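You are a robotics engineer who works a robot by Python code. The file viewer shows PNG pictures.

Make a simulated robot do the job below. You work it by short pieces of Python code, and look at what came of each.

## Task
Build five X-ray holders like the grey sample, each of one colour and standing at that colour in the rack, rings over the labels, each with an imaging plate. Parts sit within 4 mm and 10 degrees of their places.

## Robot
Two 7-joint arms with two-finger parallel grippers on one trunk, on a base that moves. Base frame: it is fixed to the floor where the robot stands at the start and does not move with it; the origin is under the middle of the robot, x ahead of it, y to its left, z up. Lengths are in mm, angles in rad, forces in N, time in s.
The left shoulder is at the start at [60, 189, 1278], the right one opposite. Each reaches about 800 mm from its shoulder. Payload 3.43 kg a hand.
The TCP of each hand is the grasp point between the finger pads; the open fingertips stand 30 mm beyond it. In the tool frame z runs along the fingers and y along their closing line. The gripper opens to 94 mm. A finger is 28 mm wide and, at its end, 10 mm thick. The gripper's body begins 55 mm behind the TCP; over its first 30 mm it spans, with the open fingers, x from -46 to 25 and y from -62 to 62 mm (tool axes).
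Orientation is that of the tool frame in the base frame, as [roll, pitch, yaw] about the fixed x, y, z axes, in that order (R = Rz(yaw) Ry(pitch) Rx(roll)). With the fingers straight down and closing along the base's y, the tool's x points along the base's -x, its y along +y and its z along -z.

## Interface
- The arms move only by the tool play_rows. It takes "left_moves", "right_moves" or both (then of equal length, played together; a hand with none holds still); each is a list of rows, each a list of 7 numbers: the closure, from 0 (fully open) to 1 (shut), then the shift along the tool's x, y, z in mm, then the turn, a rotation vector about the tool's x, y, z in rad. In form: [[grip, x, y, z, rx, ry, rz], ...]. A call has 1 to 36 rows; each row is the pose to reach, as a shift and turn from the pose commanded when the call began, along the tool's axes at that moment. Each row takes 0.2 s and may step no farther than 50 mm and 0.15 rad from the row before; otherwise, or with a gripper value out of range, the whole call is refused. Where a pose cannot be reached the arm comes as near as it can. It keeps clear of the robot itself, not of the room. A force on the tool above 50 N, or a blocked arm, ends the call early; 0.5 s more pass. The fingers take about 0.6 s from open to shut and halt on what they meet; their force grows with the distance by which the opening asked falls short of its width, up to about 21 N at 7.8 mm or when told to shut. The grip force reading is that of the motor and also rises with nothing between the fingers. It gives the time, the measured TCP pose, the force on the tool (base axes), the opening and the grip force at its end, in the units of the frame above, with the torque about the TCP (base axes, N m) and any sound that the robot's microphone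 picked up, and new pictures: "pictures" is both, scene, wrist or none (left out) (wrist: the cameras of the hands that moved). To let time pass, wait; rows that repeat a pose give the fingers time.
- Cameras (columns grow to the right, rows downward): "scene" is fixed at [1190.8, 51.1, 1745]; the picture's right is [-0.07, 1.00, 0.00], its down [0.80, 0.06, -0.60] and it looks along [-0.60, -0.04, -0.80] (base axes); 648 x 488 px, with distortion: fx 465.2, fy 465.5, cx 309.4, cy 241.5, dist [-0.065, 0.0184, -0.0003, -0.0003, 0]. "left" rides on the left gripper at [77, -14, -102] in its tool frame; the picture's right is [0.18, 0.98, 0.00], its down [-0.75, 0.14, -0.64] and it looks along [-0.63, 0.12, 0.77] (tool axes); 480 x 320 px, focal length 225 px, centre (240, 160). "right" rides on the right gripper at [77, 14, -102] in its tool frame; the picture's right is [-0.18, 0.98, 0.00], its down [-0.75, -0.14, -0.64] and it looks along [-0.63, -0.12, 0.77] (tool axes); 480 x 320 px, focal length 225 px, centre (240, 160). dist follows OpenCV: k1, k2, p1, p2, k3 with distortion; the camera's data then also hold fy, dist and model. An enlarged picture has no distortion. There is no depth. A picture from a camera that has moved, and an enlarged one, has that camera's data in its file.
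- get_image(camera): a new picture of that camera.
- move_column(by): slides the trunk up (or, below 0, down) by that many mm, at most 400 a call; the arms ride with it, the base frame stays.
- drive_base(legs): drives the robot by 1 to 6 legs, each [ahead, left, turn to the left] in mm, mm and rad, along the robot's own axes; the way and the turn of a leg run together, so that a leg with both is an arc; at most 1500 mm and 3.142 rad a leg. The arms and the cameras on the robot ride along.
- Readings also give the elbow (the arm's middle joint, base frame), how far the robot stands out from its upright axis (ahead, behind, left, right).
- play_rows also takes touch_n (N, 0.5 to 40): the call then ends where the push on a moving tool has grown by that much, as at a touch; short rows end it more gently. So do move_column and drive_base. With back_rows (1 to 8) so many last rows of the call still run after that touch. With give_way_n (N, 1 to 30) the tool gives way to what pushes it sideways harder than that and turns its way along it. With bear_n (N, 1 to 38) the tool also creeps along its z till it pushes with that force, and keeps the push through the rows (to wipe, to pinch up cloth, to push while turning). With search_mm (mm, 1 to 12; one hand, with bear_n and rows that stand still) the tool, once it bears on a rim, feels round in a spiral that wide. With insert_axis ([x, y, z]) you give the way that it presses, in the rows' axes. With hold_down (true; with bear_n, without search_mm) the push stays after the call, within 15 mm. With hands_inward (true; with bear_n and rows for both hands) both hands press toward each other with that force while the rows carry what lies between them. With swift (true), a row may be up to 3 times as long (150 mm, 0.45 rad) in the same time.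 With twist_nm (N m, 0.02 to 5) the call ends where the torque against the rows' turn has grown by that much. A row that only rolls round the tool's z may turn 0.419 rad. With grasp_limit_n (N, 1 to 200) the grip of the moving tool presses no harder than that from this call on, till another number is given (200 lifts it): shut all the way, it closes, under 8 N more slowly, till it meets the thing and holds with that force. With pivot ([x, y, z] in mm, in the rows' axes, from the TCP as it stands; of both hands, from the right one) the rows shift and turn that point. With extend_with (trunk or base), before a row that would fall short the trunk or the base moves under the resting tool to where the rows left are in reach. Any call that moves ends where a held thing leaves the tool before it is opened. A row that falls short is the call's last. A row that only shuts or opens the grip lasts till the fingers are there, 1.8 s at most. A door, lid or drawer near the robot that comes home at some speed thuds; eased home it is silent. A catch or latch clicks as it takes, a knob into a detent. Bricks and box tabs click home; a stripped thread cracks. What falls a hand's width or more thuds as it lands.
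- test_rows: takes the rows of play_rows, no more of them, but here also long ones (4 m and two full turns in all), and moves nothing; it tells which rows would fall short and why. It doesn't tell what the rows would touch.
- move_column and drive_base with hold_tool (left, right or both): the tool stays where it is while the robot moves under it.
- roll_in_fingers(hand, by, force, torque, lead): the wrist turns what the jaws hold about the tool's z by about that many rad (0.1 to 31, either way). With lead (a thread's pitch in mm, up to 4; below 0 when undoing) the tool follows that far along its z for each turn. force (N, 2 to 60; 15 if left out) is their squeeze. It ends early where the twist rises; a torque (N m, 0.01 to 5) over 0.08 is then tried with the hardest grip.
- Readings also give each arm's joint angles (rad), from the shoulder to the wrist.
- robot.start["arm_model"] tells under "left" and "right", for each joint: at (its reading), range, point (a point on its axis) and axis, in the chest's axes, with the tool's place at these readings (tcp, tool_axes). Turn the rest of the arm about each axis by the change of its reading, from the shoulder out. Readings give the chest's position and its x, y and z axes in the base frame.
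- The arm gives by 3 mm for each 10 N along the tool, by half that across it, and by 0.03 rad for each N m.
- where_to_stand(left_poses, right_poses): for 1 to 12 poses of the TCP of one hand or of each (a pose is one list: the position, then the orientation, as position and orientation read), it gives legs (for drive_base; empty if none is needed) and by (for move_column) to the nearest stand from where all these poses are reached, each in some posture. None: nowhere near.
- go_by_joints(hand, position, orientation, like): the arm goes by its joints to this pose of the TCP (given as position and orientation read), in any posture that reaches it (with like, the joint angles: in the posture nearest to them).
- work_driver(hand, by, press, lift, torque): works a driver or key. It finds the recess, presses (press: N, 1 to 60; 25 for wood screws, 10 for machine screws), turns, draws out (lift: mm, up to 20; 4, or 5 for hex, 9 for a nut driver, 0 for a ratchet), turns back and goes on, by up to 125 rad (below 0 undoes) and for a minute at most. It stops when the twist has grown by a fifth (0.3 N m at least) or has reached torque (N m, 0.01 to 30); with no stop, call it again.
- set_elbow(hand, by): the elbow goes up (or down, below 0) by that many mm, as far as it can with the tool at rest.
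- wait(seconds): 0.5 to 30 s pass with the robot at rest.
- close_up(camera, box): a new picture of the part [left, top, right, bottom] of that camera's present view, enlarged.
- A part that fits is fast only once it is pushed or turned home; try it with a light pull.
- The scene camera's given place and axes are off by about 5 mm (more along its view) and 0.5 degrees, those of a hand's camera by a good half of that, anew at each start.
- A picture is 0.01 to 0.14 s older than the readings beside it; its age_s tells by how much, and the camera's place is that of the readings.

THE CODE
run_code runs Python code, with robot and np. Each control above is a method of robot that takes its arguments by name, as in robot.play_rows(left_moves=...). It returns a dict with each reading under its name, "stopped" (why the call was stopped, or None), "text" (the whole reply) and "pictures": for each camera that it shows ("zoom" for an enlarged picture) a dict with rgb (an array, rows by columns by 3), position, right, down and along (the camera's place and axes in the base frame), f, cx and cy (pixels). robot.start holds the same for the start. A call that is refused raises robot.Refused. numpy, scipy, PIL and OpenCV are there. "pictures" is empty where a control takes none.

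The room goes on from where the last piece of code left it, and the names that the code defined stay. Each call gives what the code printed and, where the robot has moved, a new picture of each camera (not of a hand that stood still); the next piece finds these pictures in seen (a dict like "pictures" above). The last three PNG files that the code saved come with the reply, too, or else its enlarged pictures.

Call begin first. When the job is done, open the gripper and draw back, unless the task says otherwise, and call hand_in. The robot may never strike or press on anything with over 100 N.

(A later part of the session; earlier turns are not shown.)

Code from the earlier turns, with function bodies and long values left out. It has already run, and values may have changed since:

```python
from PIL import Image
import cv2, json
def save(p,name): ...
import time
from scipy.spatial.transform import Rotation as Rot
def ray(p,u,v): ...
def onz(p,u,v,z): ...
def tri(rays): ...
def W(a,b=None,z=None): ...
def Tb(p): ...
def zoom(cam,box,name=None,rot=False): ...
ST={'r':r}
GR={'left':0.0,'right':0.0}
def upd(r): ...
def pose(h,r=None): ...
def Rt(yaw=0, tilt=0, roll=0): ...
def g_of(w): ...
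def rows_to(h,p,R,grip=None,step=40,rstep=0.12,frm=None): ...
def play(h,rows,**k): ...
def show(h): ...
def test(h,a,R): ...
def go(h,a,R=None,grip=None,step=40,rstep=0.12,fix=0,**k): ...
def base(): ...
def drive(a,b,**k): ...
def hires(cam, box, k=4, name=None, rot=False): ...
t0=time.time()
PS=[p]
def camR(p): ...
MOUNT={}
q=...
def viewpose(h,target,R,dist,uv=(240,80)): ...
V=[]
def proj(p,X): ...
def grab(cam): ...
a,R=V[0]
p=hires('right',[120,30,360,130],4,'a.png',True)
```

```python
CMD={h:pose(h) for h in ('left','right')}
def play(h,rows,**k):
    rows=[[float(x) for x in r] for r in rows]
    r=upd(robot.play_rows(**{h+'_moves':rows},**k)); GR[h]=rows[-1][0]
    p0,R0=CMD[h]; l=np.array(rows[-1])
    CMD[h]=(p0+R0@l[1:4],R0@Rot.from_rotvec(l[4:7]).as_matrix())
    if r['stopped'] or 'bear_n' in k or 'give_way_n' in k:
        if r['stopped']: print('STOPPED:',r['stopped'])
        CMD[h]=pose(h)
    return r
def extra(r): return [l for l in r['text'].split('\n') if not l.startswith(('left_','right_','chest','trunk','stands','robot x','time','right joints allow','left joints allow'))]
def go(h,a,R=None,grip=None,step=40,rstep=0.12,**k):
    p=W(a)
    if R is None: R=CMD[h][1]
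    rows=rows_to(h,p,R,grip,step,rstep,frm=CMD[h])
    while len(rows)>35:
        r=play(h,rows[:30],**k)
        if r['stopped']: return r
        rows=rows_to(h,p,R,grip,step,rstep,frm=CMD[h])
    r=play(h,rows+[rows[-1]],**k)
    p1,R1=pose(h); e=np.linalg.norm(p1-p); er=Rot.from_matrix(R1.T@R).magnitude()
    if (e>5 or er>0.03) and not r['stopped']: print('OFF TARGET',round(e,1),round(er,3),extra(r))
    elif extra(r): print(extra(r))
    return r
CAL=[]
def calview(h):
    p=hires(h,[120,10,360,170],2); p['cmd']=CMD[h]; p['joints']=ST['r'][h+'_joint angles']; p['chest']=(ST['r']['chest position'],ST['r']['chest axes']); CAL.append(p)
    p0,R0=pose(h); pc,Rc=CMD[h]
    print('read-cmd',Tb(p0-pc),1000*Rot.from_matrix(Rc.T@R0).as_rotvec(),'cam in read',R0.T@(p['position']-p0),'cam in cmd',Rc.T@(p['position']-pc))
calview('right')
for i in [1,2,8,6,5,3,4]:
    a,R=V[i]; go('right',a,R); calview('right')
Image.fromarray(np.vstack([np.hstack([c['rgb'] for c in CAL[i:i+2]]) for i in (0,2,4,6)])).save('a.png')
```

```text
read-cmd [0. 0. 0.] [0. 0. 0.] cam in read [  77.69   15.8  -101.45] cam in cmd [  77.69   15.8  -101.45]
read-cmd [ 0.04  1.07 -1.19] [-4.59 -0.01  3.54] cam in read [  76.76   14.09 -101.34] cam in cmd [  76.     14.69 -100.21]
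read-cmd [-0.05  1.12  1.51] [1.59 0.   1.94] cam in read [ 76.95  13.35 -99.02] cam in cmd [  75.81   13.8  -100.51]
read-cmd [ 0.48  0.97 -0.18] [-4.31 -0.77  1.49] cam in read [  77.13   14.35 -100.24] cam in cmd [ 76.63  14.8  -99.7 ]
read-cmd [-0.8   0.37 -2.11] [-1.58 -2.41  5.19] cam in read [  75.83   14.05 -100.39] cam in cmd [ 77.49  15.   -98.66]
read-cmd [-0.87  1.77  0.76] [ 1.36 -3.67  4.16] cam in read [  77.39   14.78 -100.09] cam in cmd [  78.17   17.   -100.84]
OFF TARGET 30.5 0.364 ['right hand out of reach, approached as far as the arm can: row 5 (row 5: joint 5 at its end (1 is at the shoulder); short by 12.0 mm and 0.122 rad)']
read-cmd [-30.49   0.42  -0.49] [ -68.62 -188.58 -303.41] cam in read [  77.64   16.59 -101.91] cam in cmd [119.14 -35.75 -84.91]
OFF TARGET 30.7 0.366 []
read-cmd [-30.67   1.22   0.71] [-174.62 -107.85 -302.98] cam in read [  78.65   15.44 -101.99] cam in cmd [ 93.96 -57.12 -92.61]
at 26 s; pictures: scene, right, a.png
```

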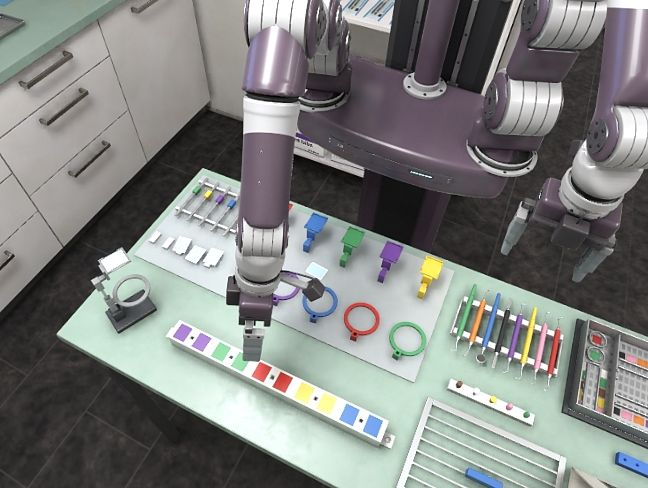

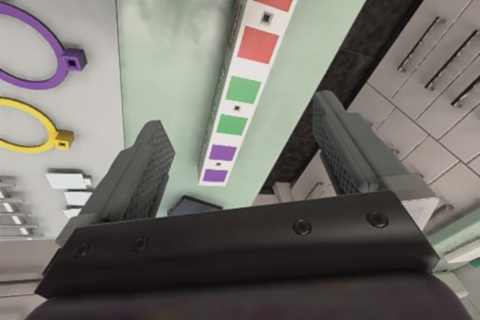

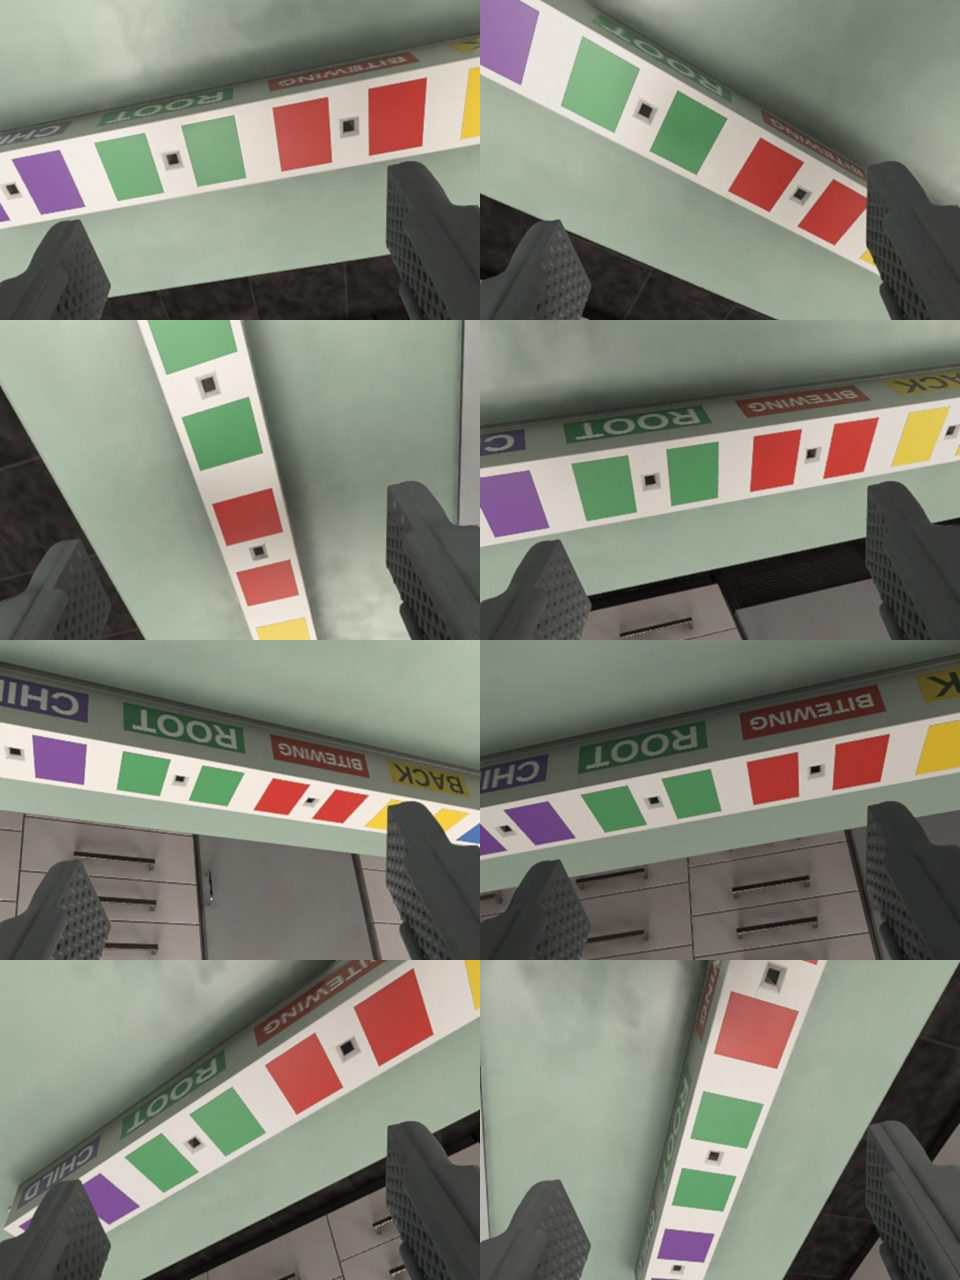

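```python
CMD['right']=pose('right')
for c in CAL: print(c['joints'])
from scipy.optimize import least_squares
from scipy.ndimage import map_coordinates, gaussian_filter
def refine_quad(img,q,s=3.0):
    im=img.astype(float); lines=[]
    for i in range(4):
        a,b=q[i],q[(i+1)%4]; d=(b-a); L=np.linalg.norm(d); d=d/L; n=np.array([-d[1],d[0]])
        pts=[]
        ts=np.arange(-s,s+.01,.25)
        for f in np.linspace(.15,.85,15):
            c=a+d*L*f; xy=c[None]+ts[:,None]*n
            pr=np.stack([map_coordinates(im[...,k],[xy[:,1]-.5,xy[:,0]-.5],order=1,mode='nearest') for k in range(3)],1)
            c0=pr[:3].mean(0);c1=pr[-3:].mean(0); v=(pr-c0)@(c1-c0)/((c1-c0)@(c1-c0)+1e-9)
            j=np.argmax(v>.5)
            if j==0: continue
            t=ts[j-1]+.25*(.5-v[j-1])/(v[j]-v[j-1]); pts.append(c+t*n)
        pts=np.array(pts)
        if len(pts)<8: return None
        m=pts.mean(0); u,sv,vt=np.linalg.svd(pts-m)
        if sv[1]/np.sqrt(len(pts))>0.35: return None
        lines.append((vt[1],vt[1]@m))
    return np.array([np.linalg.solve(np.stack([lines[i-1][0],lines[i][0]]),[lines[i-1][1],lines[i][1]]) for i in range(4)])
HUE={'p':(125,155),'g':(50,85),'r':(172,8),'y':(18,35),'b':(98,120)}
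def cmask(img,c,smin=70,vmin=40):
    hsv=cv2.cvtColor(img,cv2.COLOR_RGB2HSV); lo,hi=HUE[c]; H=hsv[...,0]
    m=((H>=lo)&(H<=hi)) if lo<hi else ((H>=lo)|(H<=hi))
    return (m&(hsv[...,1]>smin)&(hsv[...,2]>vmin)).astype(np.uint8)
ORD='pgryb'
def onplane(p,uv,z): return np.array([Tb(onz(p,u,v,z)) for u,v in np.atleast_2d(uv)])
def detect(p,z0=920):
    out=[]
    for k,c in enumerate(ORD):
        m=cmask(p['rgb'],c,60)
        for ct in cv2.findContours(m,cv2.RETR_EXTERNAL,cv2.CHAIN_APPROX_NONE)[0]:
            if cv2.contourArea(ct)<300: continue
            q=cv2.approxPolyDP(cv2.convexHull(ct),0.03*cv2.arcLength(ct,True),True)[:,0].astype(float)+.5
            if len(q)!=4: continue
            if q.min()<4 or q[:,0].max()>m.shape[1]-4 or q[:,1].max()>m.shape[0]-4: continue
            if abs(cv2.contourArea(ct)/cv2.contourArea(q.astype(np.float32))-1)>0.15: continue
            q=refine_quad(p['rgb'],q)
            if q is None: continue
            q=refine_quad(p['rgb'],q,2.5)
            if q is None: continue
            P=onplane(p,q,z0); m_=P.mean(0); sz=np.ptp(P,axis=0)
            if not(abs(m_[0]-831)<14 and 25<sz[0]<42 and 20<sz[1]<33): continue
            side=1 if m_[1]>126+87.5*k else -1
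            for uv,X in zip(q,P): out.append((k,side,int(np.sign(X[0]-m_[0])),int(np.sign(X[1]-m_[1])),uv))
    return out
for c in CAL: c['det']=detect(c); print(len(c['det']))
def rackpt(x,k,side,sa,sb):
    a0,b0,z0,yaw,sp,off,ha,hb=x[:8]
    la=sa*ha; lb=(k-2)*sp+side*off+sb*hb
    return W(a0+la*np.cos(yaw)-lb*np.sin(yaw),b0+la*np.sin(yaw)+lb*np.cos(yaw),z0)
def corr(p,d):
    q=dict(p); Rc=camR(p); q['position']=p['position']+Rc@d[:3]; Rn=Rc@Rot.from_rotvec(d[3:6]).as_matrix()
    q['right'],q['down'],q['along']=Rn.T; return q
def res(x):
    o=[]
    for c in CAL:
        q=corr(c,x[8:14]); 
        o.append((proj(q,[rackpt(x,*d[:4]) for d in c['det']])-np.array([d[4] for d in c['det']])).ravel())
    return np.concatenate(o)
x0=np.array([831,301,920,0,87.5,22,16,13,0,0,0,0,0,0.])
s=least_squares(res,x0,x_scale=[1,1,1,.003,1,1,1,1,1,1,1,.003,.003,.003]); print(np.round(s.x,4).tolist(),np.sqrt(np.mean(s.fun**2)))
i=0
for c in CAL:
    n=2*len(c['det']); f=s.fun[i:i+n].reshape(-1,2); print(f.mean(0),f.std(0)); i+=n
```

```text
[-0.206, 0.895, 0.185, 1.306, 0.0, 0.752, 0.195]
[-0.201, 0.895, 0.195, 1.3, 0.005, 0.747, -0.506]
[-0.197, 0.901, 0.199, 1.281, 0.0, 0.759, -1.293]
[0.0, 0.674, 0.389, 1.555, 0.752, 0.456, -0.852]
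[0.016, -0.108, 1.311, 1.466, 1.538, 0.267, -2.014]
[-0.305, 0.183, 1.061, 1.433, 1.88, -0.133, -1.607]
[-0.269, 0.85, 0.017, 1.754, 2.876, -0.349, -2.244]
[-0.274, 0.838, 0.051, 1.719, 2.868, -0.363, -1.536]
16
8
12
20
20
20
16
16
[836.7755, 310.0391, 919.2677, -0.0015, 87.4628, 21.9009, 15.7945, 12.8383, 2.1267, -0.2623, 7.6704, 0.0089, -0.0047, 0.0034] 0.6007673694180062
[-0.91  0.99] [0.23 0.26]
[ 0.89 -0.45] [0.16 0.3 ]
[0.19 0.51] [0.14 0.48]
[ 0.13 -0.62] [0.25 0.45]
[-0.   -0.41] [0.22 0.25]
[0.15 0.61] [0.27 0.22]
[-0.26  0.12] [0.38 0.16]
[ 0.34 -0.73] [0.29 0.24]
at 26 s; pictures: none, as the robot has not moved
```

```python
AM=robot.start['arm_model']
def fk(h,q):
    m=AM[h]; Rr=np.eye(3); t=np.zeros(3); pts=[]
    for i in range(7):
        pts.append(Rr@np.array(m['point'][i])+t)
        Ri=Rot.from_rotvec(np.array(m['axis'][i])/np.linalg.norm(m['axis'][i])*(q[i]-m['at'][i])).as_matrix(); pi=np.array(m['point'][i])
        t=t+Rr@(pi-Ri@pi); Rr=Rr@Ri
    return Rr@np.array(m['tcp'])+t, Rr@np.array(m['tool_axes']).T, pts
def chest(r=None):
    r=r or ST['r']; return np.array(r['chest position']),np.array(r['chest axes'])
c,Ca=chest(); pf,Rf,_=fk('right',ST['r']['right_joint angles']); print(c+Ca@pf,pose('right')[0], Rot.from_matrix((Ca@Rf).T@pose('right')[1]).as_rotvec())
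def ik(h,a,R,q0=None,cpos=None,margin=0.08):
    c,Ca=chest()
    if cpos is not None: c=W(cpos)
    pt=Ca.T@(W(a)-c); Rt_=Ca.T@R
    rg=np.array(AM[h]['range']); lo=rg[:,0]+margin; hi=rg[:,1]-margin
    q0=np.clip(np.array([0,.5,.4,1.6,0,.5,0]) if q0 is None else np.array(q0),lo+1e-3,hi-1e-3)
    def f(q):
        p,Rr,_=fk(h,q); return np.concatenate([p-pt,300*Rot.from_matrix(Rr.T@Rt_).as_rotvec(),0.3*(q-q0)])
    s=least_squares(f,q0,bounds=(lo,hi)); return s.x,float(np.linalg.norm(s.fun[:6]))
def goj(h,a,R,like=None):
    if like is None: like,e=ik(h,a,R)
    r=upd(robot.go_by_joints(hand=h,position=[float(v) for v in W(a)],orientation=[float(v) for v in Rot.from_matrix(R).as_euler('xyz')],like=[float(v) for v in like]))
    CMD[h]=(W(a),R) if not r['stopped'] else pose(h)
    print(r['stopped'],extra(r),r[h+'_joint angles']); return r
go('right',[760,250,1100])
print(ik('right',[760,250,1100],Rt(0,0)))
goj('right',[760,250,1100],Rt(0,0)); show('right')
```

```text
[ 905.34  339.41 1042.75] [ 842.5  -60.3 1040.5] [ 0.11 -0.12  0.78]
(array([ 0.82,  0.18,  0.5 ,  2.04, -0.  ,  0.43, -0.02]), 0.00043698485170845356)
None [] [-0.222, 0.812, -0.225, 1.906, -0.003, 0.648, 0.218]
right pos [ 760.58  249.28 1099.2 ] z [-0. -0. -1.] y [ 0.  1. -0.] F [ 0.89 -0.07  0.7 ] w 94.0 gf 0.1 t 30.9
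at 31 s; pictures: scene, right
```

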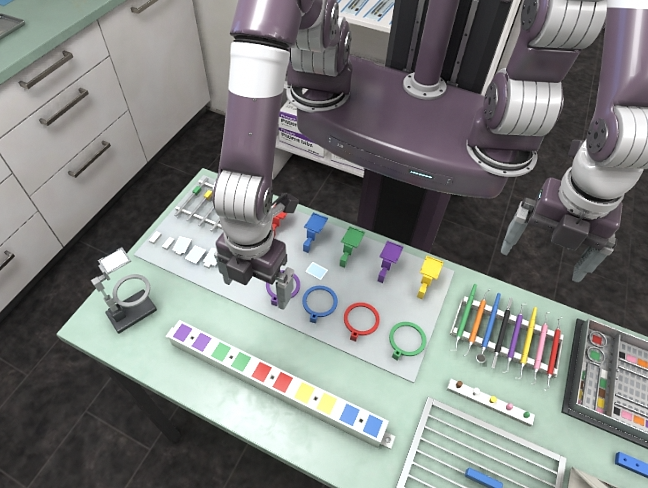

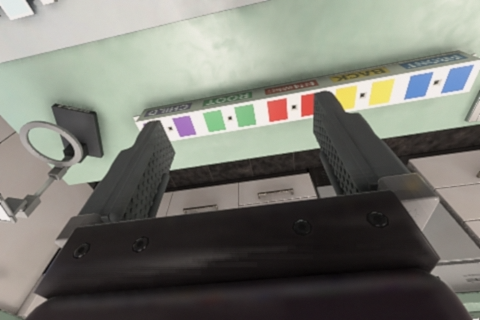

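```python
def chest(r=None):
    r=r or ST['r']; return np.array(r['chest position']),np.array(r['chest axes']).T
c,Ca=chest(); pf,Rf,_=fk('right',ST['r']['right_joint angles']); print(c+Ca@pf,pose('right')[0], Rot.from_matrix((Ca@Rf).T@pose('right')[1]).as_rotvec())
def J(h): return np.array(ST['r'][h+'_joint angles'])
V2=[]
for yaw,tilt,roll,dist,tb in [(70,40,70,250,300),(70,20,70,230,300),(0,10,0,210,260),(-60,25,-60,240,220),(-60,42,-60,260,200),(0,12,0,220,220),(0,40,0,330,260),(0,10,0,330,260)]:
    R=Rt(yaw,tilt,roll); a=viewpose('right',[836,tb,919],R,dist,(240,60)); V2.append((a,R))
    print(yaw,tilt,roll,a,ik('right',a,R,J('right')))
```

```text
[ 796.5   -56.87 1100.55] [ 798.3  -57.8 1099.2] [-0.  0.  0.]
70 40 70 [ 814.13  213.39 1027.32] (array([ 0.16,  1.03, -0.03,  1.72,  1.26,  0.73, -1.27]), 0.0021144494444383082)
70 20 70 [ 836.25  258.36 1033.41] (array([-0.08,  1.08, -0.21,  1.65,  0.63,  0.56, -0.46]), 0.001033935343625841)
0 10 0 [ 837.86  256.34 1022.52] (array([-0.22,  1.09, -0.21,  1.66, -0.08,  0.44,  0.28]), 0.00018853866637491814)
-60 25 -60 [ 819.81  266.23 1040.52] (array([-0.41,  1.08, -0.21,  1.66, -0.72,  0.69,  0.98]), 0.0009394636372610763)
-60 42 -60 [ 791.75  286.55 1033.05] (array([-0.58,  1.12, -0.14,  1.68, -1.06,  0.87,  1.44]), 0.001286273623527632)
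0 12 0 [ 829.62  216.84 1031.37] (array([-0.14,  1.01, -0.19,  1.77, -0.08,  0.34,  0.2 ]), 0.00015331621178457454)
0 40 0 [ 686.95  262.4  1077.28] (array([-0.46,  0.58,  0.15,  2.49,  0.42, -0.76,  0.05]), 0.0010488392874403955)
0 10 0 [ 786.06  262.4  1130.59] (array([-0.26,  0.75, -0.25,  1.93, -0.08,  0.54,  0.31]), 0.00015907514372717846)
at 31 s; pictures: none, as the robot has not moved
```

```python
for i in [1,0,2,3,4,5,7,6]:
    a,R=V2[i]; r=go('right',a,R); calview('right'); print(J('right'))
    if r['stopped'] or extra(r): break
for c in CAL:
    if 'det' not in c: c['det']=detect(c)
print([len(c['det']) for c in CAL])
CAL=[c for c in CAL if len(c['det'])>=8]
s=least_squares(res,s.x,x_scale=[1,1,1,.003,1,1,1,1,1,1,1,.003,.003,.003]); print(np.round(s.x,4).tolist(),np.sqrt(np.mean(s.fun**2)))
i=0
for c in CAL:
    n=2*len(c['det']); f=s.fun[i:i+n].reshape(-1,2); print(f.mean(0),f.std(0)); i+=n
```

```text
read-cmd [ 0.88 -2.02 -0.91] [-2.27  2.75 -1.08] cam in read [  76.13   15.15 -101.5 ] cam in cmd [  75.07   12.62 -101.44]
[-0.07  1.07 -0.19  1.64  0.63  0.56 -0.46]
read-cmd [-0.29 -1.5  -0.82] [ 0.53  1.28 -2.18] cam in read [  75.96   16.11 -101.62] cam in cmd [  76.22   14.33 -102.05]
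[ 0.16  1.05 -0.09  1.76  1.26  0.72 -1.28]
read-cmd [ 0.43  0.05 -0.82] [-5.49  0.53  0.59] cam in read [  75.7    13.96 -101.77] cam in cmd [  75.36   13.49 -101.  ]
[-0.21  1.07 -0.19  1.66 -0.07  0.43  0.27]
read-cmd [-0.55  0.19 -0.92] [-5.77 -0.24  2.32] cam in read [  75.12   15.5  -101.54] cam in cmd [  75.83   15.58 -100.96]
[-0.41  1.06 -0.17  1.65 -0.72  0.68  0.99]
read-cmd [-0.47  0.17  0.45] [1.94 0.42 1.93] cam in read [  75.97   13.22 -101.66] cam in cmd [  76.17   13.39 -102.26]
[-0.58  1.09 -0.11  1.67 -1.06  0.88  1.45]
read-cmd [0.35 0.26 0.53] [2.71 4.44 0.57] cam in read [  75.82   14.14 -102.01] cam in cmd [  74.9    14.71 -102.75]
[-0.13  0.99 -0.15  1.75 -0.08  0.35  0.2 ]
read-cmd [ 1.45 -2.08  0.61] [ 2.87 -2.47  1.57] cam in read [  76.86   16.08 -101.16] cam in cmd [  75.55   14.42 -101.26]
[-0.25  0.72 -0.19  1.9  -0.09  0.54  0.32]
read-cmd [ 1.04 -0.83  0.52] [-0.93  2.13  1.99] cam in read [ 78.34  16.14 -99.16] cam in cmd [ 76.96  15.38 -99.07]
[-0.46 -0.29  1.35  1.74 -2.37  0.41  2.77]
[16, 8, 12, 20, 20, 20, 16, 16, 12, 12, 16, 20, 20, 16, 24, 24]
[836.387, 310.6352, 920.0998, 0.008, 88.1549, 22.0094, 16.0655, 12.9803, 1.6276, -2.629, 3.6463, -0.0063, 0.0006, -0.0029] 1.1526525169163317
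[-0.78  1.66] [0.59 0.33]
[0.73 0.45] [0.22 0.17]
[-0.21  0.93] [0.26 0.31]
[ 0.6  -0.26] [0.24 0.24]
[-0.22 -0.64] [0.29 0.3 ]
[0.31 1.06] [0.6  0.27]
[-0.23  0.95] [0.59 0.49]
[ 0.6  -0.85] [0.11 0.85]
[ 1.66 -0.28] [0.24 0.28]
[-0.95 -0.26] [0.19 0.38]
[ 1.31 -2.15] [0.19 0.28]
[-3.05  0.08] [0.47 0.31]
[ 2.37 -0.79] [0.19 0.47]
[-1.2   0.06] [0.54 0.24]
[-0.3  -0.37] [0.17 0.24]
[0.1  0.79] [0.37 0.2 ]
at 43 s; pictures: scene, right, 089_zoom.png, 091_zoom.png, 093_zoom.png
```

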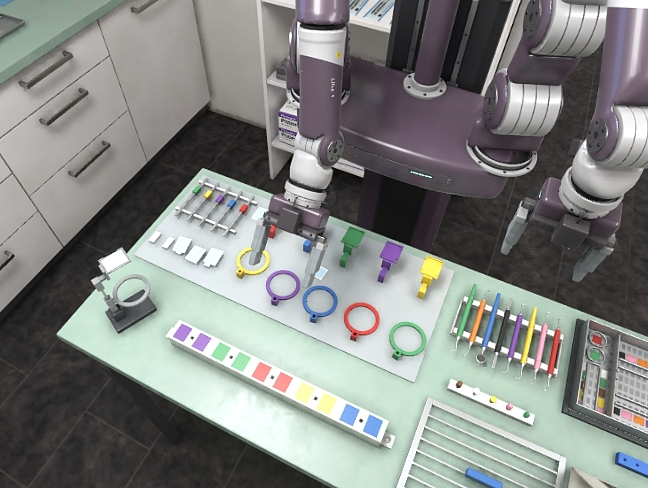

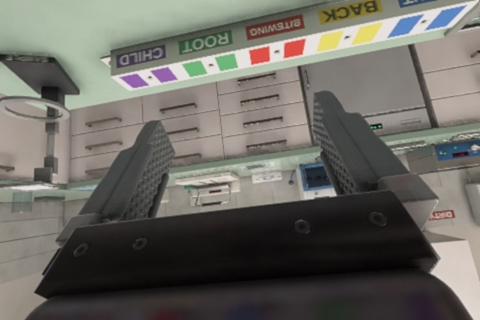

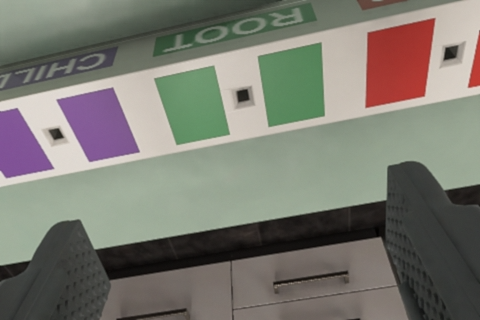

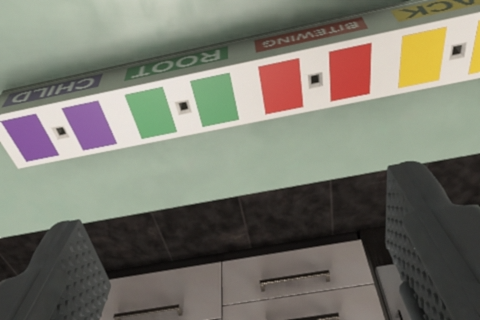

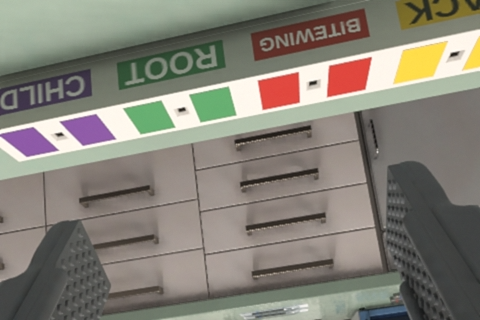

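```python
def nominal(h):
    # mean mount as given
    ts=[];rs=[]
    for c in CAL:
        if c['cam']!=h: continue
        p0,R0=c['tool']; ts.append(R0.T@(c['position']-p0)); rs.append(R0.T@camR(c))
    return np.mean(ts,0),Rot.from_matrix(np.array(rs)).mean().as_matrix(),np.std(ts,0),np.std([Rot.from_matrix(r.T@rs[0]).as_rotvec() for r in rs],0)*1000
nm=nominal('right'); print(nm); MOUNT['right']=nm[:2]
def toolfromcam(c):
    t,Rm=MOUNT[c['cam']]; R=camR(c)@Rm.T; return c['position']-R@t,R
def toolfromj(c):
    pf,Rf,_=fk(c['cam'],c['joints']); Ca=np.array(c['chest'][1]).T; return np.array(c['chest'][0])+Ca@pf,Ca@Rf
def avg(ps,w=None): return np.average([p for p,R in ps],0,w),Rot.from_matrix(np.array([R for p,R in ps])).mean(w).as_matrix()
def withtool(c,tp,d):
    t,Rm=MOUNT[c['cam']]; p0,R0=tp; q=dict(c); q['position']=p0+R0@(t+d[:3]); q['right'],q['down'],q['along']=(R0@Rm@Rot.from_rotvec(d[3:6]).as_matrix()).T; return q
def fit(src,idx):
    tps=[src(CAL[i]) for i in idx]
    def rs(x):
        xx=np.concatenate([x[:4],[88,22,16,13]])
        return np.concatenate([(proj(withtool(CAL[i],tp,x[4:10]),[rackpt(xx,*d[:4]) for d in CAL[i]['det']])-np.array([d[4] for d in CAL[i]['det']])).ravel() for i,tp in zip(idx,tps)])
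    s=least_squares(rs,[836,310,920,0,0,0,0,0,0,0],x_scale=[1,1,1,.003,1,1,1,.003,.003,.003]); print(np.round(s.x,4).tolist(),np.sqrt(np.mean(s.fun**2)))
for idx in (range(16),range(8,16)):
    for n,src in dict(cam=toolfromcam,read=lambda c:c['tool'],jo=toolfromj,avg=lambda c:avg([toolfromcam(c),c['tool']]),cmd=lambda c:c['cmd']).items():
        if n=='cmd' and len(idx)==16: continue
        print(n,end=' '); fit(src,idx)
Image.fromarray(CAL[-1]['rgb'][:40,:40]).save('a.png')
```

```text
(array([  76.75,   14.92, -101.05]), array([[-0.18, -0.75, -0.63],
       [ 0.98, -0.14, -0.12],
       [-0.  , -0.64,  0.77]]), array([0.98, 1.04, 0.94]), array([1.17, 1.53, 1.5 ]))
cam [836.3822, 310.5356, 920.1887, 0.008, -0.7616, 1.5523, 4.7972, -0.0064, 0.0005, -0.0029] 1.1567456800259805
read [835.1539, 309.5155, 919.2832, 0.0057, -2.4195, -2.1266, 4.4716, 0.0078, 0.0081, 0.0011] 1.1631626566574036
jo [835.4073, 309.1186, 919.8668, 0.0043, -2.1613, -0.8805, 4.5764, 0.005, 0.0043, 0.0013] 0.947764349785607
avg [835.7669, 310.0247, 919.7427, 0.0068, -1.588, -0.2809, 4.6486, 0.0007, 0.0043, -0.0009] 0.7817287023247383
cam [838.1209, 311.5381, 920.4071, 0.0044, -1.8441, 2.8313, 4.9188, -0.0075, -0.0021, 0.0001] 1.2920309231999123
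read [832.2248, 308.6345, 918.6815, 0.0076, 0.6407, -3.9474, 3.8541, 0.0073, 0.012, 0.0012] 0.9240180492230443
jo [836.3231, 310.2445, 920.1705, 0.0016, -3.3536, 0.6176, 3.9866, 0.006, 0.0017, 0.0021] 0.9219670971770941
avg [835.1793, 310.074, 919.5602, 0.006, -0.602, -0.5699, 4.378, -0.0001, 0.005, 0.0007] 0.9259979715711365
cmd [832.9529, 308.8131, 920.9748, 0.0092, 1.845, -1.2801, 3.4191, -0.0068, 0.0023, -0.0004] 1.2507628107656024
at 43 s; pictures: a.png
```

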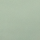

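```python
def est(h,c=None):
    pass
R=Rt(0,-5)
a=viewpose('right',[560,-25,890],R,230,(240,75)); print(a, ik('right',a,R))
go('right',[700,150,1100],Rt(0,20))
goj('right',[620,50,1080],Rt(0,0))
go('right',a,R); show('right'); print(J('right'))
def snap(h,box,k=4,name=None,rot=True):
    p=hires(h,box,k,name,rot); p['cmd']=CMD[h]; p['joints']=ST['r'][h+'_joint angles']; p['chest']=(ST['r']['chest position'],ST['r']['chest axes']); return p
P1=snap('right',[120,0,360,160],4,'a.png')
```

```text
[ 572.08  -25.86 1005.39] (array([ 0.64,  0.46,  0.59,  1.91, -0.21,  0.26, -0.45]), 0.0006075654502901597)
None [] [0.374, 0.241, 0.475, 2.066, 0.003, 0.358, -0.389]
right pos [ 574.11  -25.36 1005.4 ] z [-0.09  0.   -1.  ] y [-0.  1.  0.] F [ 0.45 -0.57 -0.9 ] w 94.0 gf 0.0 t 48.8
[ 0.64  0.47  0.56  1.93 -0.2   0.25 -0.46]
at 49 s; pictures: scene, right, a.png
```

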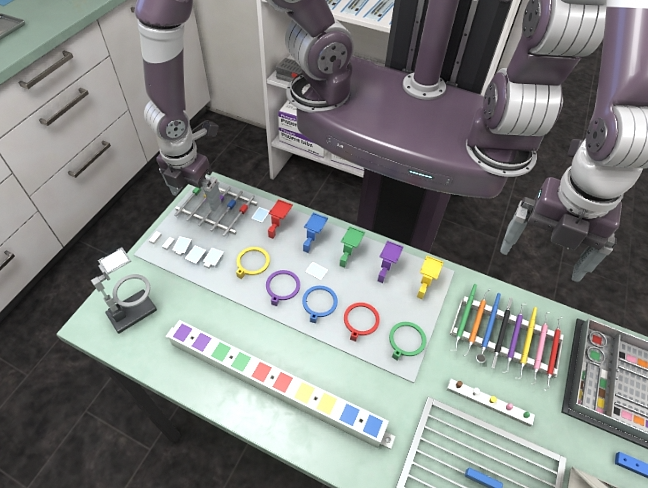

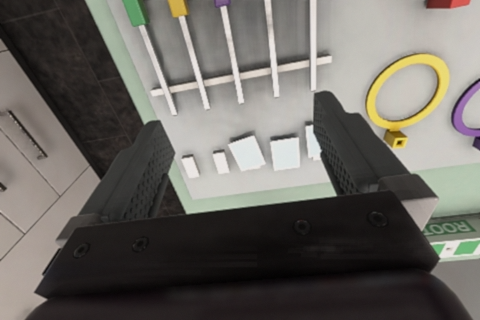

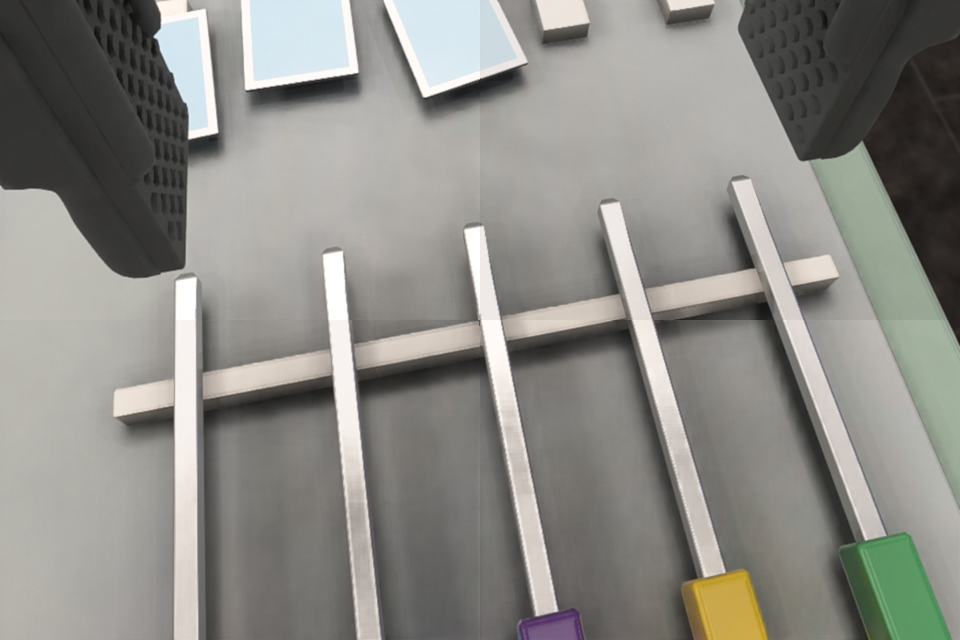

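```python
def grip(h,w,n=3,**k):
    g=g_of(w); r=play(h,[[g,0,0,0,0,0,0]]*n,**k); return r
FP=[]
for w in (94,50,16,0):
    grip('right',w,4)
    print(ST['r']['right_gripper_width'],ST['r']['right_gripper_force'])
    if w==94:
        FP.append(snap('right',[120,80,200,133],6)); FP.append(snap('right',[280,80,360,133],6))
    elif w==50:
        FP.append(snap('right',[160,80,240,133],6)); FP.append(snap('right',[240,80,320,133],6))
    else: FP.append(snap('right',[200,80,280,133],6))
im=np.vstack([np.hstack([c['rgb'] for c in FP[i:i+2]]) for i in (0,2,4)])
im=(255*(im/255.)**0.6).astype(np.uint8)
Image.fromarray(im).save('a.png')
P2=snap('right',[160,80,320,240],4,'b.png',False)
```

```text
94.0 0.1
49.8 0.0
15.9 0.1
0.0 17.0
at 54 s; pictures: scene, right, a.png, b.png
```

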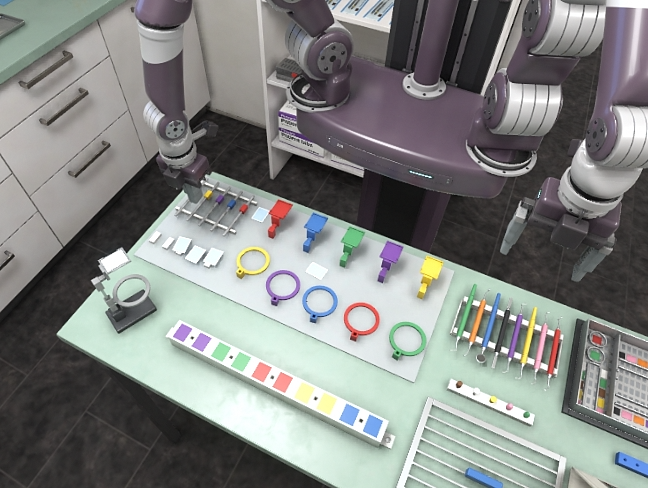

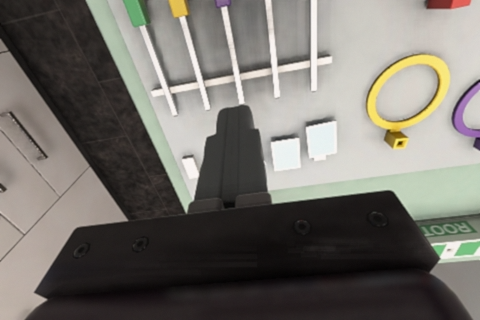

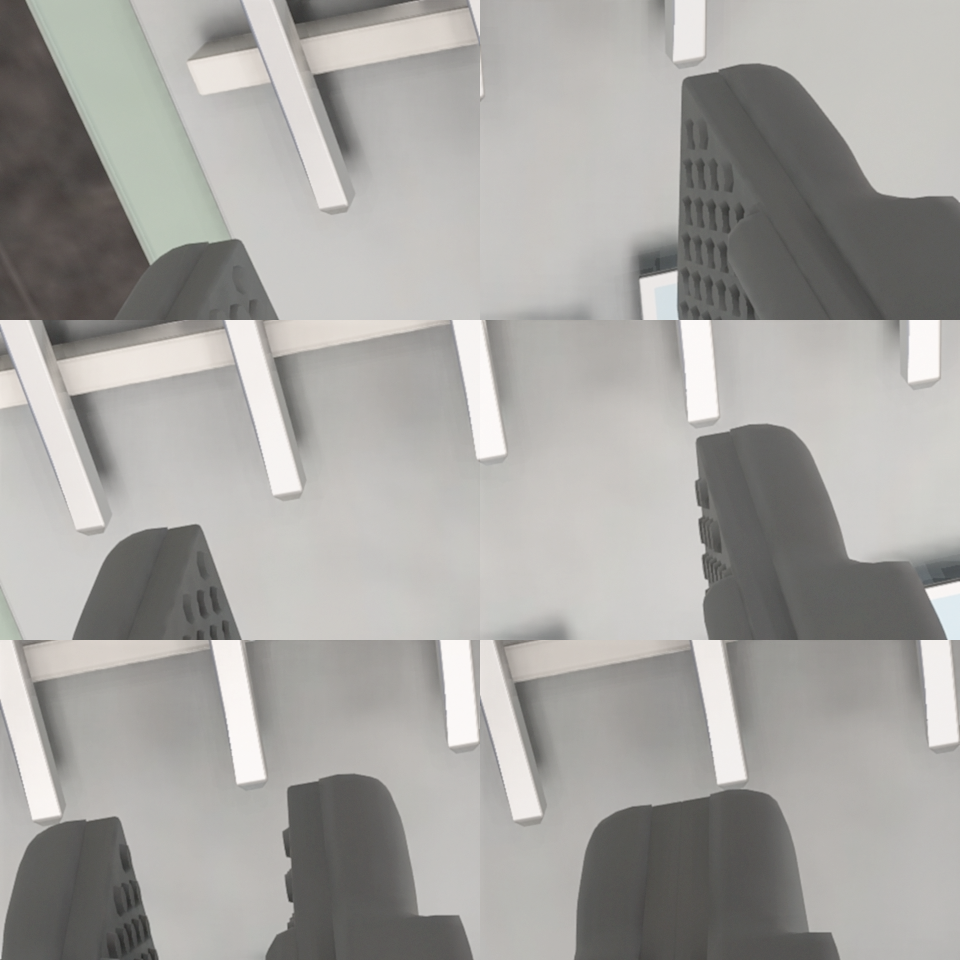

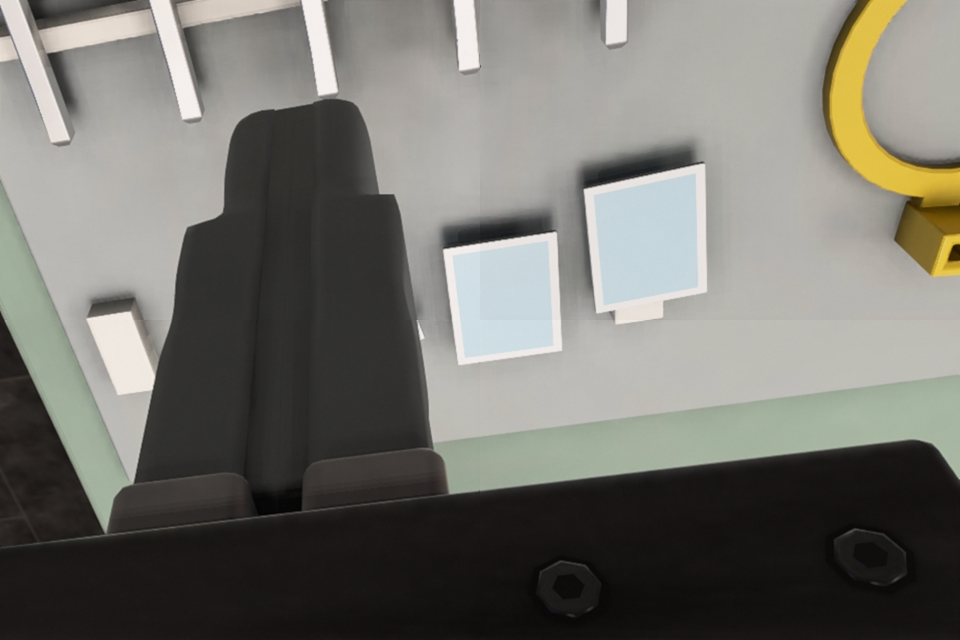

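```python
def nrm(p,u,v): return np.array([(u-p['cx'])/p['f'],(v-p['cy'])/p['f']])
FO=[(nrm(FP[0],241,240),-47,0),(nrm(FP[1],202.5,77),47,0),(nrm(FP[2],200,205),-25,0),(nrm(FP[3],216.5,118),25,0),(nrm(FP[4],120,177),-8,0),(nrm(FP[4],288.5,147),8,0),
    (nrm(FP[0],208,242),-47,1),(nrm(FP[1],238,69),47,1),(nrm(FP[2],167,208),-25,1),(nrm(FP[3],250,110),25,1),(nrm(FP[4],86,180),-8,1),(nrm(FP[4],319,140),8,1),(nrm(FP[5],171,165),-1e-3,1),(nrm(FP[5],230,155),1e-3,1),
    (nrm(P1,774,532),47,2),(nrm(P1,222,612),-47,2)]
def camtool(h,d):
    t,Rm=MOUNT[h]; return t+d[:3],Rm@Rot.from_rotvec(d[3:6]).as_matrix()
def fres(d,f):
    t,Rc=camtool('right',d); o=[]
    for n,y,k in FO:
        X=[np.array([f[0],y+np.sign(y)*f[2],f[1]]),np.array([f[3],y+np.sign(y)*f[5],f[4]]),np.array([-f[0],y+np.sign(y)*f[2],f[1]])][k]
        c=Rc.T@(X-t); o.append((c[:2]/c[2]-n)*1352/(1.5 if k<2 else 3))
    return np.concatenate(o)
def toolest(c): 
    return avg([toolfromcam(c),c['tool'],toolfromj(c)])
TP=[toolest(c) for c in CAL]
def allres(x):
    xx=np.concatenate([x[:4],[88,22,16,13]]); d=x[4:10]; f=x[10:16]; o=[fres(d,f),d[:3]/3,d[3:]/0.005,[(f[1]-30)/1.0]]
    for i,(c,tp) in enumerate(zip(CAL,TP)):
        e=x[16+6*i:22+6*i]
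        tq=(tp[0]+e[:3],tp[1]@Rot.from_rotvec(e[3:]).as_matrix())
        o.append((proj(withtool(c,tq,d),[rackpt(xx,*k[:4]) for k in c['det']])-np.array([k[4] for k in c['det']])).ravel()/0.25)
        o+= [e[:3]/0.5,e[3:]/0.001]
    return np.concatenate(o)
x0=np.concatenate([[836,310,920,0.005,0,0,3,0,0,0,9,30,.5,9,30,4],np.zeros(6*len(CAL))])
s=least_squares(allres,x0,x_scale='jac'); cov=np.linalg.inv(s.jac.T@s.jac)
print(np.round(s.x[:16],4).tolist()); print(np.round(np.sqrt(np.diag(cov))[:16],4).tolist()); print(np.sqrt(np.mean(s.fun**2)), s.fun[:32])
print(s.x[16:].reshape(-1,6)*[1,1,1,1000,1000,1000])
print(camtool('right',s.x[4:10]))
```

```text
[835.6695, 309.7588, 919.8193, 0.0045, -1.5812, 0.1967, 4.6775, 0.0011, 0.0014, 0.0003, 13.8045, 29.3752, 0.66, 14.9077, 27.6671, 3.4672]
[0.2292, 0.1435, 0.3706, 0.0011, 0.2127, 0.1408, 0.3742, 0.0006, 0.001, 0.0007, 0.1334, 0.4663, 0.0899, 0.2324, 0.4934, 0.0813]
0.6436332027151287 [-0.44 -0.76  1.08  1.14  0.3  -0.55  0.48  0.03  0.13 -0.35 -0.48  0.28 -1.2   0.24  0.65  0.68  0.73 -0.46 -1.76  0.15  2.23 -0.46 -2.99  0.15 -2.76  0.57
  3.3  -0.64 -0.88 -1.34  0.87  0.72]
[[-0.03  0.01 -0.29 -0.42 -0.04  0.42]
 [-0.58  0.28  0.77 -0.19 -0.02 -0.12]
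 [-0.06  0.1   0.44  0.16  0.1   0.23]
 [-0.3   0.11  0.02  0.25  0.03  0.03]
 [-0.3   0.23  0.41  0.2  -0.06 -0.68]
 [ 0.49 -0.15 -0.56  0.08 -0.26 -0.92]
 [ 0.32 -0.12 -0.31 -0.08 -0.21 -0.09]
 [ 0.14 -0.25 -0.75 -0.24  0.44  1.06]
 [ 0.29  0.06 -0.19  0.19  0.07 -0.8 ]
 [ 0.09 -0.47  0.45  0.26 -0.16 -0.56]
 [-0.2   0.12 -0.04  0.04  0.1  -1.02]
 [-0.29 -0.64  0.76  0.81  0.42  0.37]
 [ 0.47  0.35 -0.36 -0.57  0.08  0.35]
 [ 0.16 -0.28 -0.28  0.03  0.01  0.09]
 [ 0.03  0.36 -0.25 -0.35 -0.16  0.26]
 [-0.23  0.28  0.19 -0.04 -0.43  0.69]]
(array([ 75.16,  15.12, -96.37]), array([[-0.18, -0.75, -0.63],
       [ 0.98, -0.14, -0.12],
       [-0.  , -0.64,  0.77]]))
at 54 s; pictures: none, as the robot has not moved
```

```python
DEL={'right':s.x[4:10].copy()}; RACK=np.concatenate([s.x[:4],[88,22,16,13]])
def cor(c):
    tp=toolest(c); q=withtool(c,tp,DEL[c['cam']]); q['tp']=tp; q['raw']={k:c[k] for k in ('position','right','down','along')}; return q
_snap=snap
def snap(h,box,k=4,name=None,rot=True): return cor(_snap(h,box,k,name,rot))
P1=cor(P1); P2=cor(P2)
grip('right',94,3)
R=Rt(0,-5); a=viewpose('right',[505,-25,895],R,240,(240,65)); print(a); go('right',a,R)
P3=snap('right',[120,0,360,160],4,'a.png',False)
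R=Rt(-60,5); a=viewpose('right',[510,-25,895],R,250,(240,110)); print(a,ik('right',a,R,J('right'))); go('right',a,R)
P4=snap('right',[120,30,360,190],4,'b.png',False)
```

```text
[ 523.45  -26.86 1022.18]
[ 492.05   18.89 1012.11] (array([ 0.73,  0.17,  0.85,  2.23,  0.14, -0.19,  0.17]), 0.0005149155616923795)
at 59 s; pictures: scene, right, a.png, b.png
```

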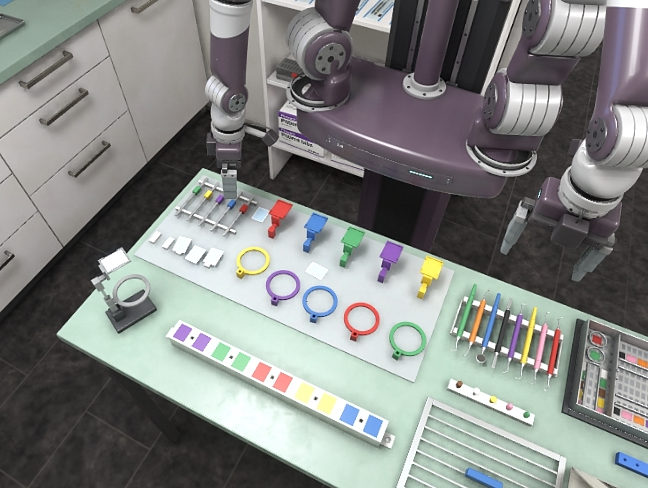

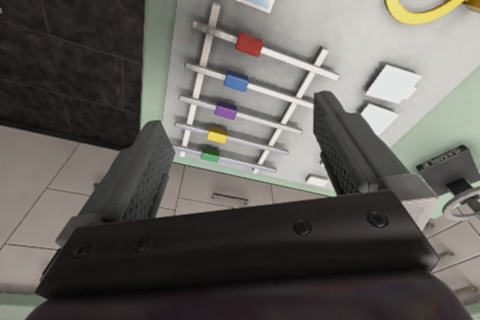

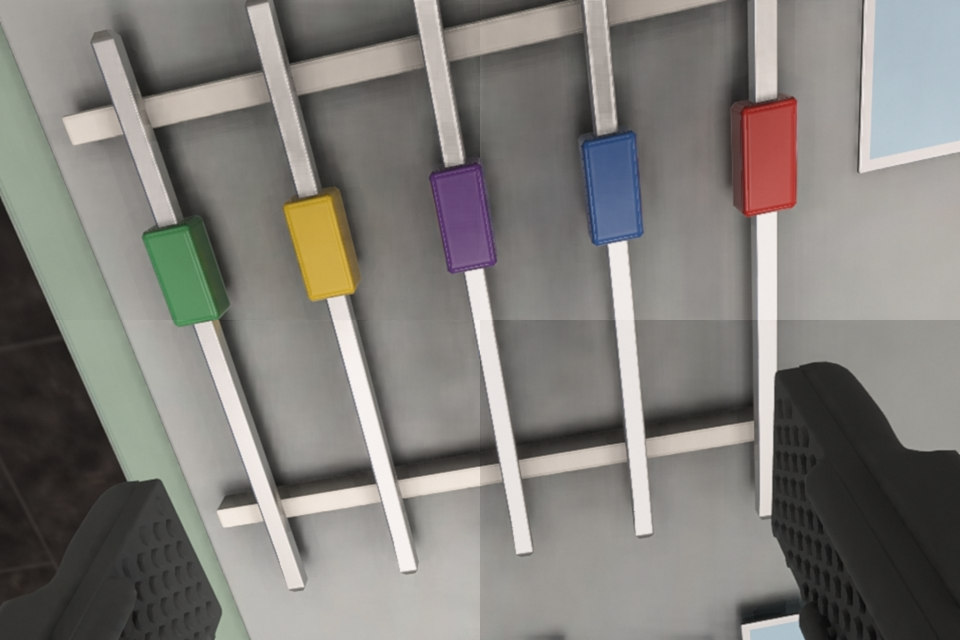

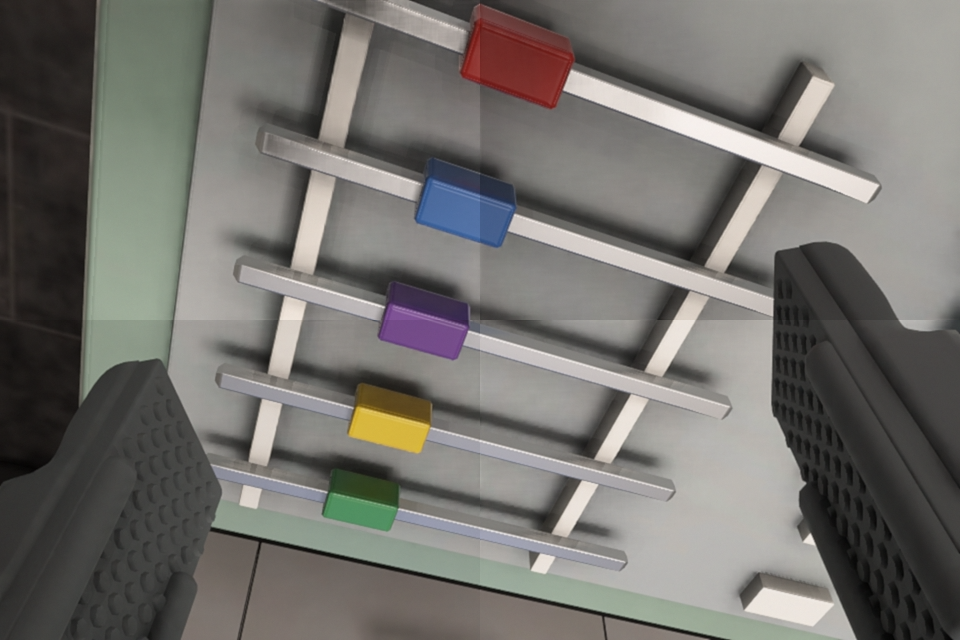

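```python
def T3(*obs):
    X,e=tri([ray(p,u,v) for p,u,v in obs]); return Tb(X),e
def unrot(p,u,v): return p,p['rgb'].shape[1]-u,p['rgb'].shape[0]-v
print('purple long end top',T3((P3,524,553),(P4,727,412),unrot(P1,474,228)))
print('yellow long end top',T3((P3,408,571),(P4,671,495),unrot(P1,610,204)))
print('green long end top',T3((P3,296,588),(P4,622,566),unrot(P1,739,181)))
print('yellow short end top',T3((P3,258,3),(P4,219,383)))
print('blue collar far -b corner',T3((P3,594,245),(P4,502,246)))
print('blue collar near -b',T3((P3,583,141),(P4,416,217)))
print('rail far -b end top corners',T3((P3,222,528),(P4,547,574),unrot(P1,830,255)),T3((P3,218,511),(P4,531,571),unrot(P1,839,277)))
print('rail far +b end',T3((P4,834,85),unrot(P1,115,390)),T3((P4,805,72),unrot(P1,113,417)),'bottom',T3((P4,804,60),unrot(P1,124,424)))
print('white block corner',T3((P4,815,623),(P2,117,394)),T3((P4,744,610),(P2,87,318)),'bottom',T3((P4,760,573),(P2,133,297)))
```

```text
purple long end top (array([586.35, -26.7 , 897.14]), [0.14, 0.31, 0.17])
yellow long end top (array([586.55, -61.02, 897.07]), [0.18, 0.33, 0.17])
green long end top (array([586.14, -94.71, 897.94]), [0.3, 0.63, 0.61])
yellow short end top (array([448.36, -60.35, 900.21]), [0.34, 0.34])
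blue collar far -b corner (array([506.72,   1.98, 899.92]), [0.04, 0.04])
blue collar near -b (array([485.16,   1.97, 899.13]), [0.09, 0.09])
rail far -b end top corners (array([ 566.11, -112.21,  892.17]), [0.16, 0.18, 0.24]) (array([ 560.04, -111.29,  893.4 ]), [0.23, 0.51, 0.35])
rail far +b end (array([564.99,  58.44, 892.33]), [0.47, 0.47]) (array([558.83,  58.65, 890.98]), [1.35, 1.35]) bottom (array([559.64,  59.02, 883.28]), [0.42, 0.42])
white block corner (array([ 674.4 , -110.02,  888.17]), [0.3, 0.3]) (array([ 642.2 , -108.41,  891.56]), [0.03, 0.03]) bottom (array([642.39, -95.53, 884.2 ]), [0.46, 0.46])
at 59 s; pictures: none, as the robot has not moved
```

```python
go('right',[600,60,1080],Rt(-30,10))
R=Rt(-55,28); a=viewpose('right',[850,-55,965],R,270,(240,85)); print(a,ik('right',a,R,J('right')),test('right',a,R))
```

```text
[ 801.86   19.73 1087.69] (array([ 0.14,  0.33,  0.85,  1.29, -0.85,  0.47,  1.54]), 0.0016123676512223427) every row is in reach
at 60 s; pictures: scene, right
```

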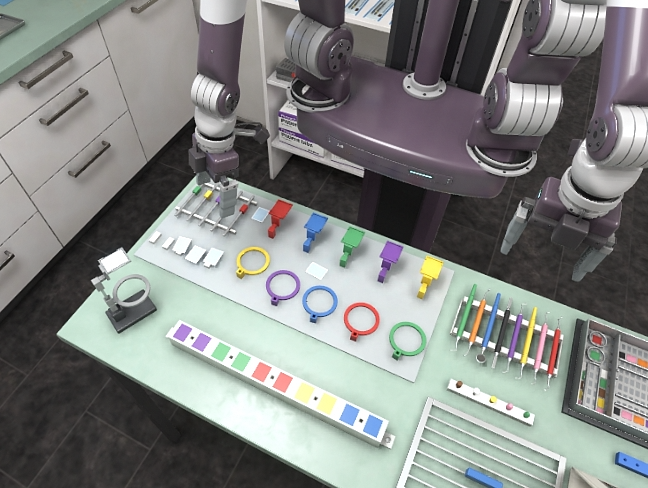

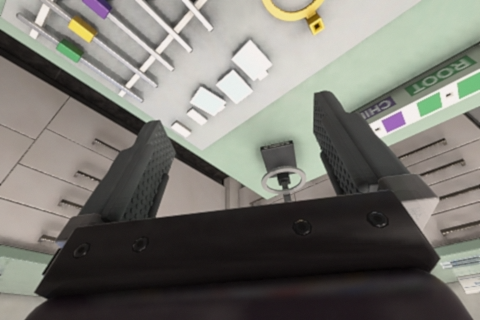

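```python
R=Rt(-80,33); a=viewpose('right',[850,-55,965],R,300,(240,95)); print(a,ik('right',a,R,J('right')),test('right',a,R))
print(Tb(onz(PS[0],480,320,1060)))
```

```text
[ 834.83   74.47 1087.05] (array([-0.06,  0.68,  0.5 ,  1.2 , -0.79,  0.86,  2.01]), 0.0012214702545332602) every row is in reach
[ 724.37   -4.99 1060.  ]
at 60 s; pictures: scene
```

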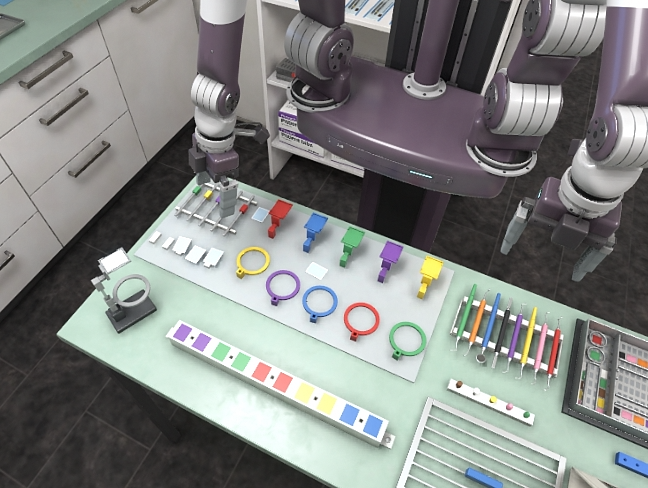

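```python
go('right',[720,110,1100],Rt(-55,22))
go('right',a,R); print(J('right'))
P5=snap('right',[165,35,325,194],6,'a.png',True)
```

```text
[-0.06  0.54  0.83  0.92 -0.74  0.93  1.93]
at 64 s; pictures: scene, right, a.png
```

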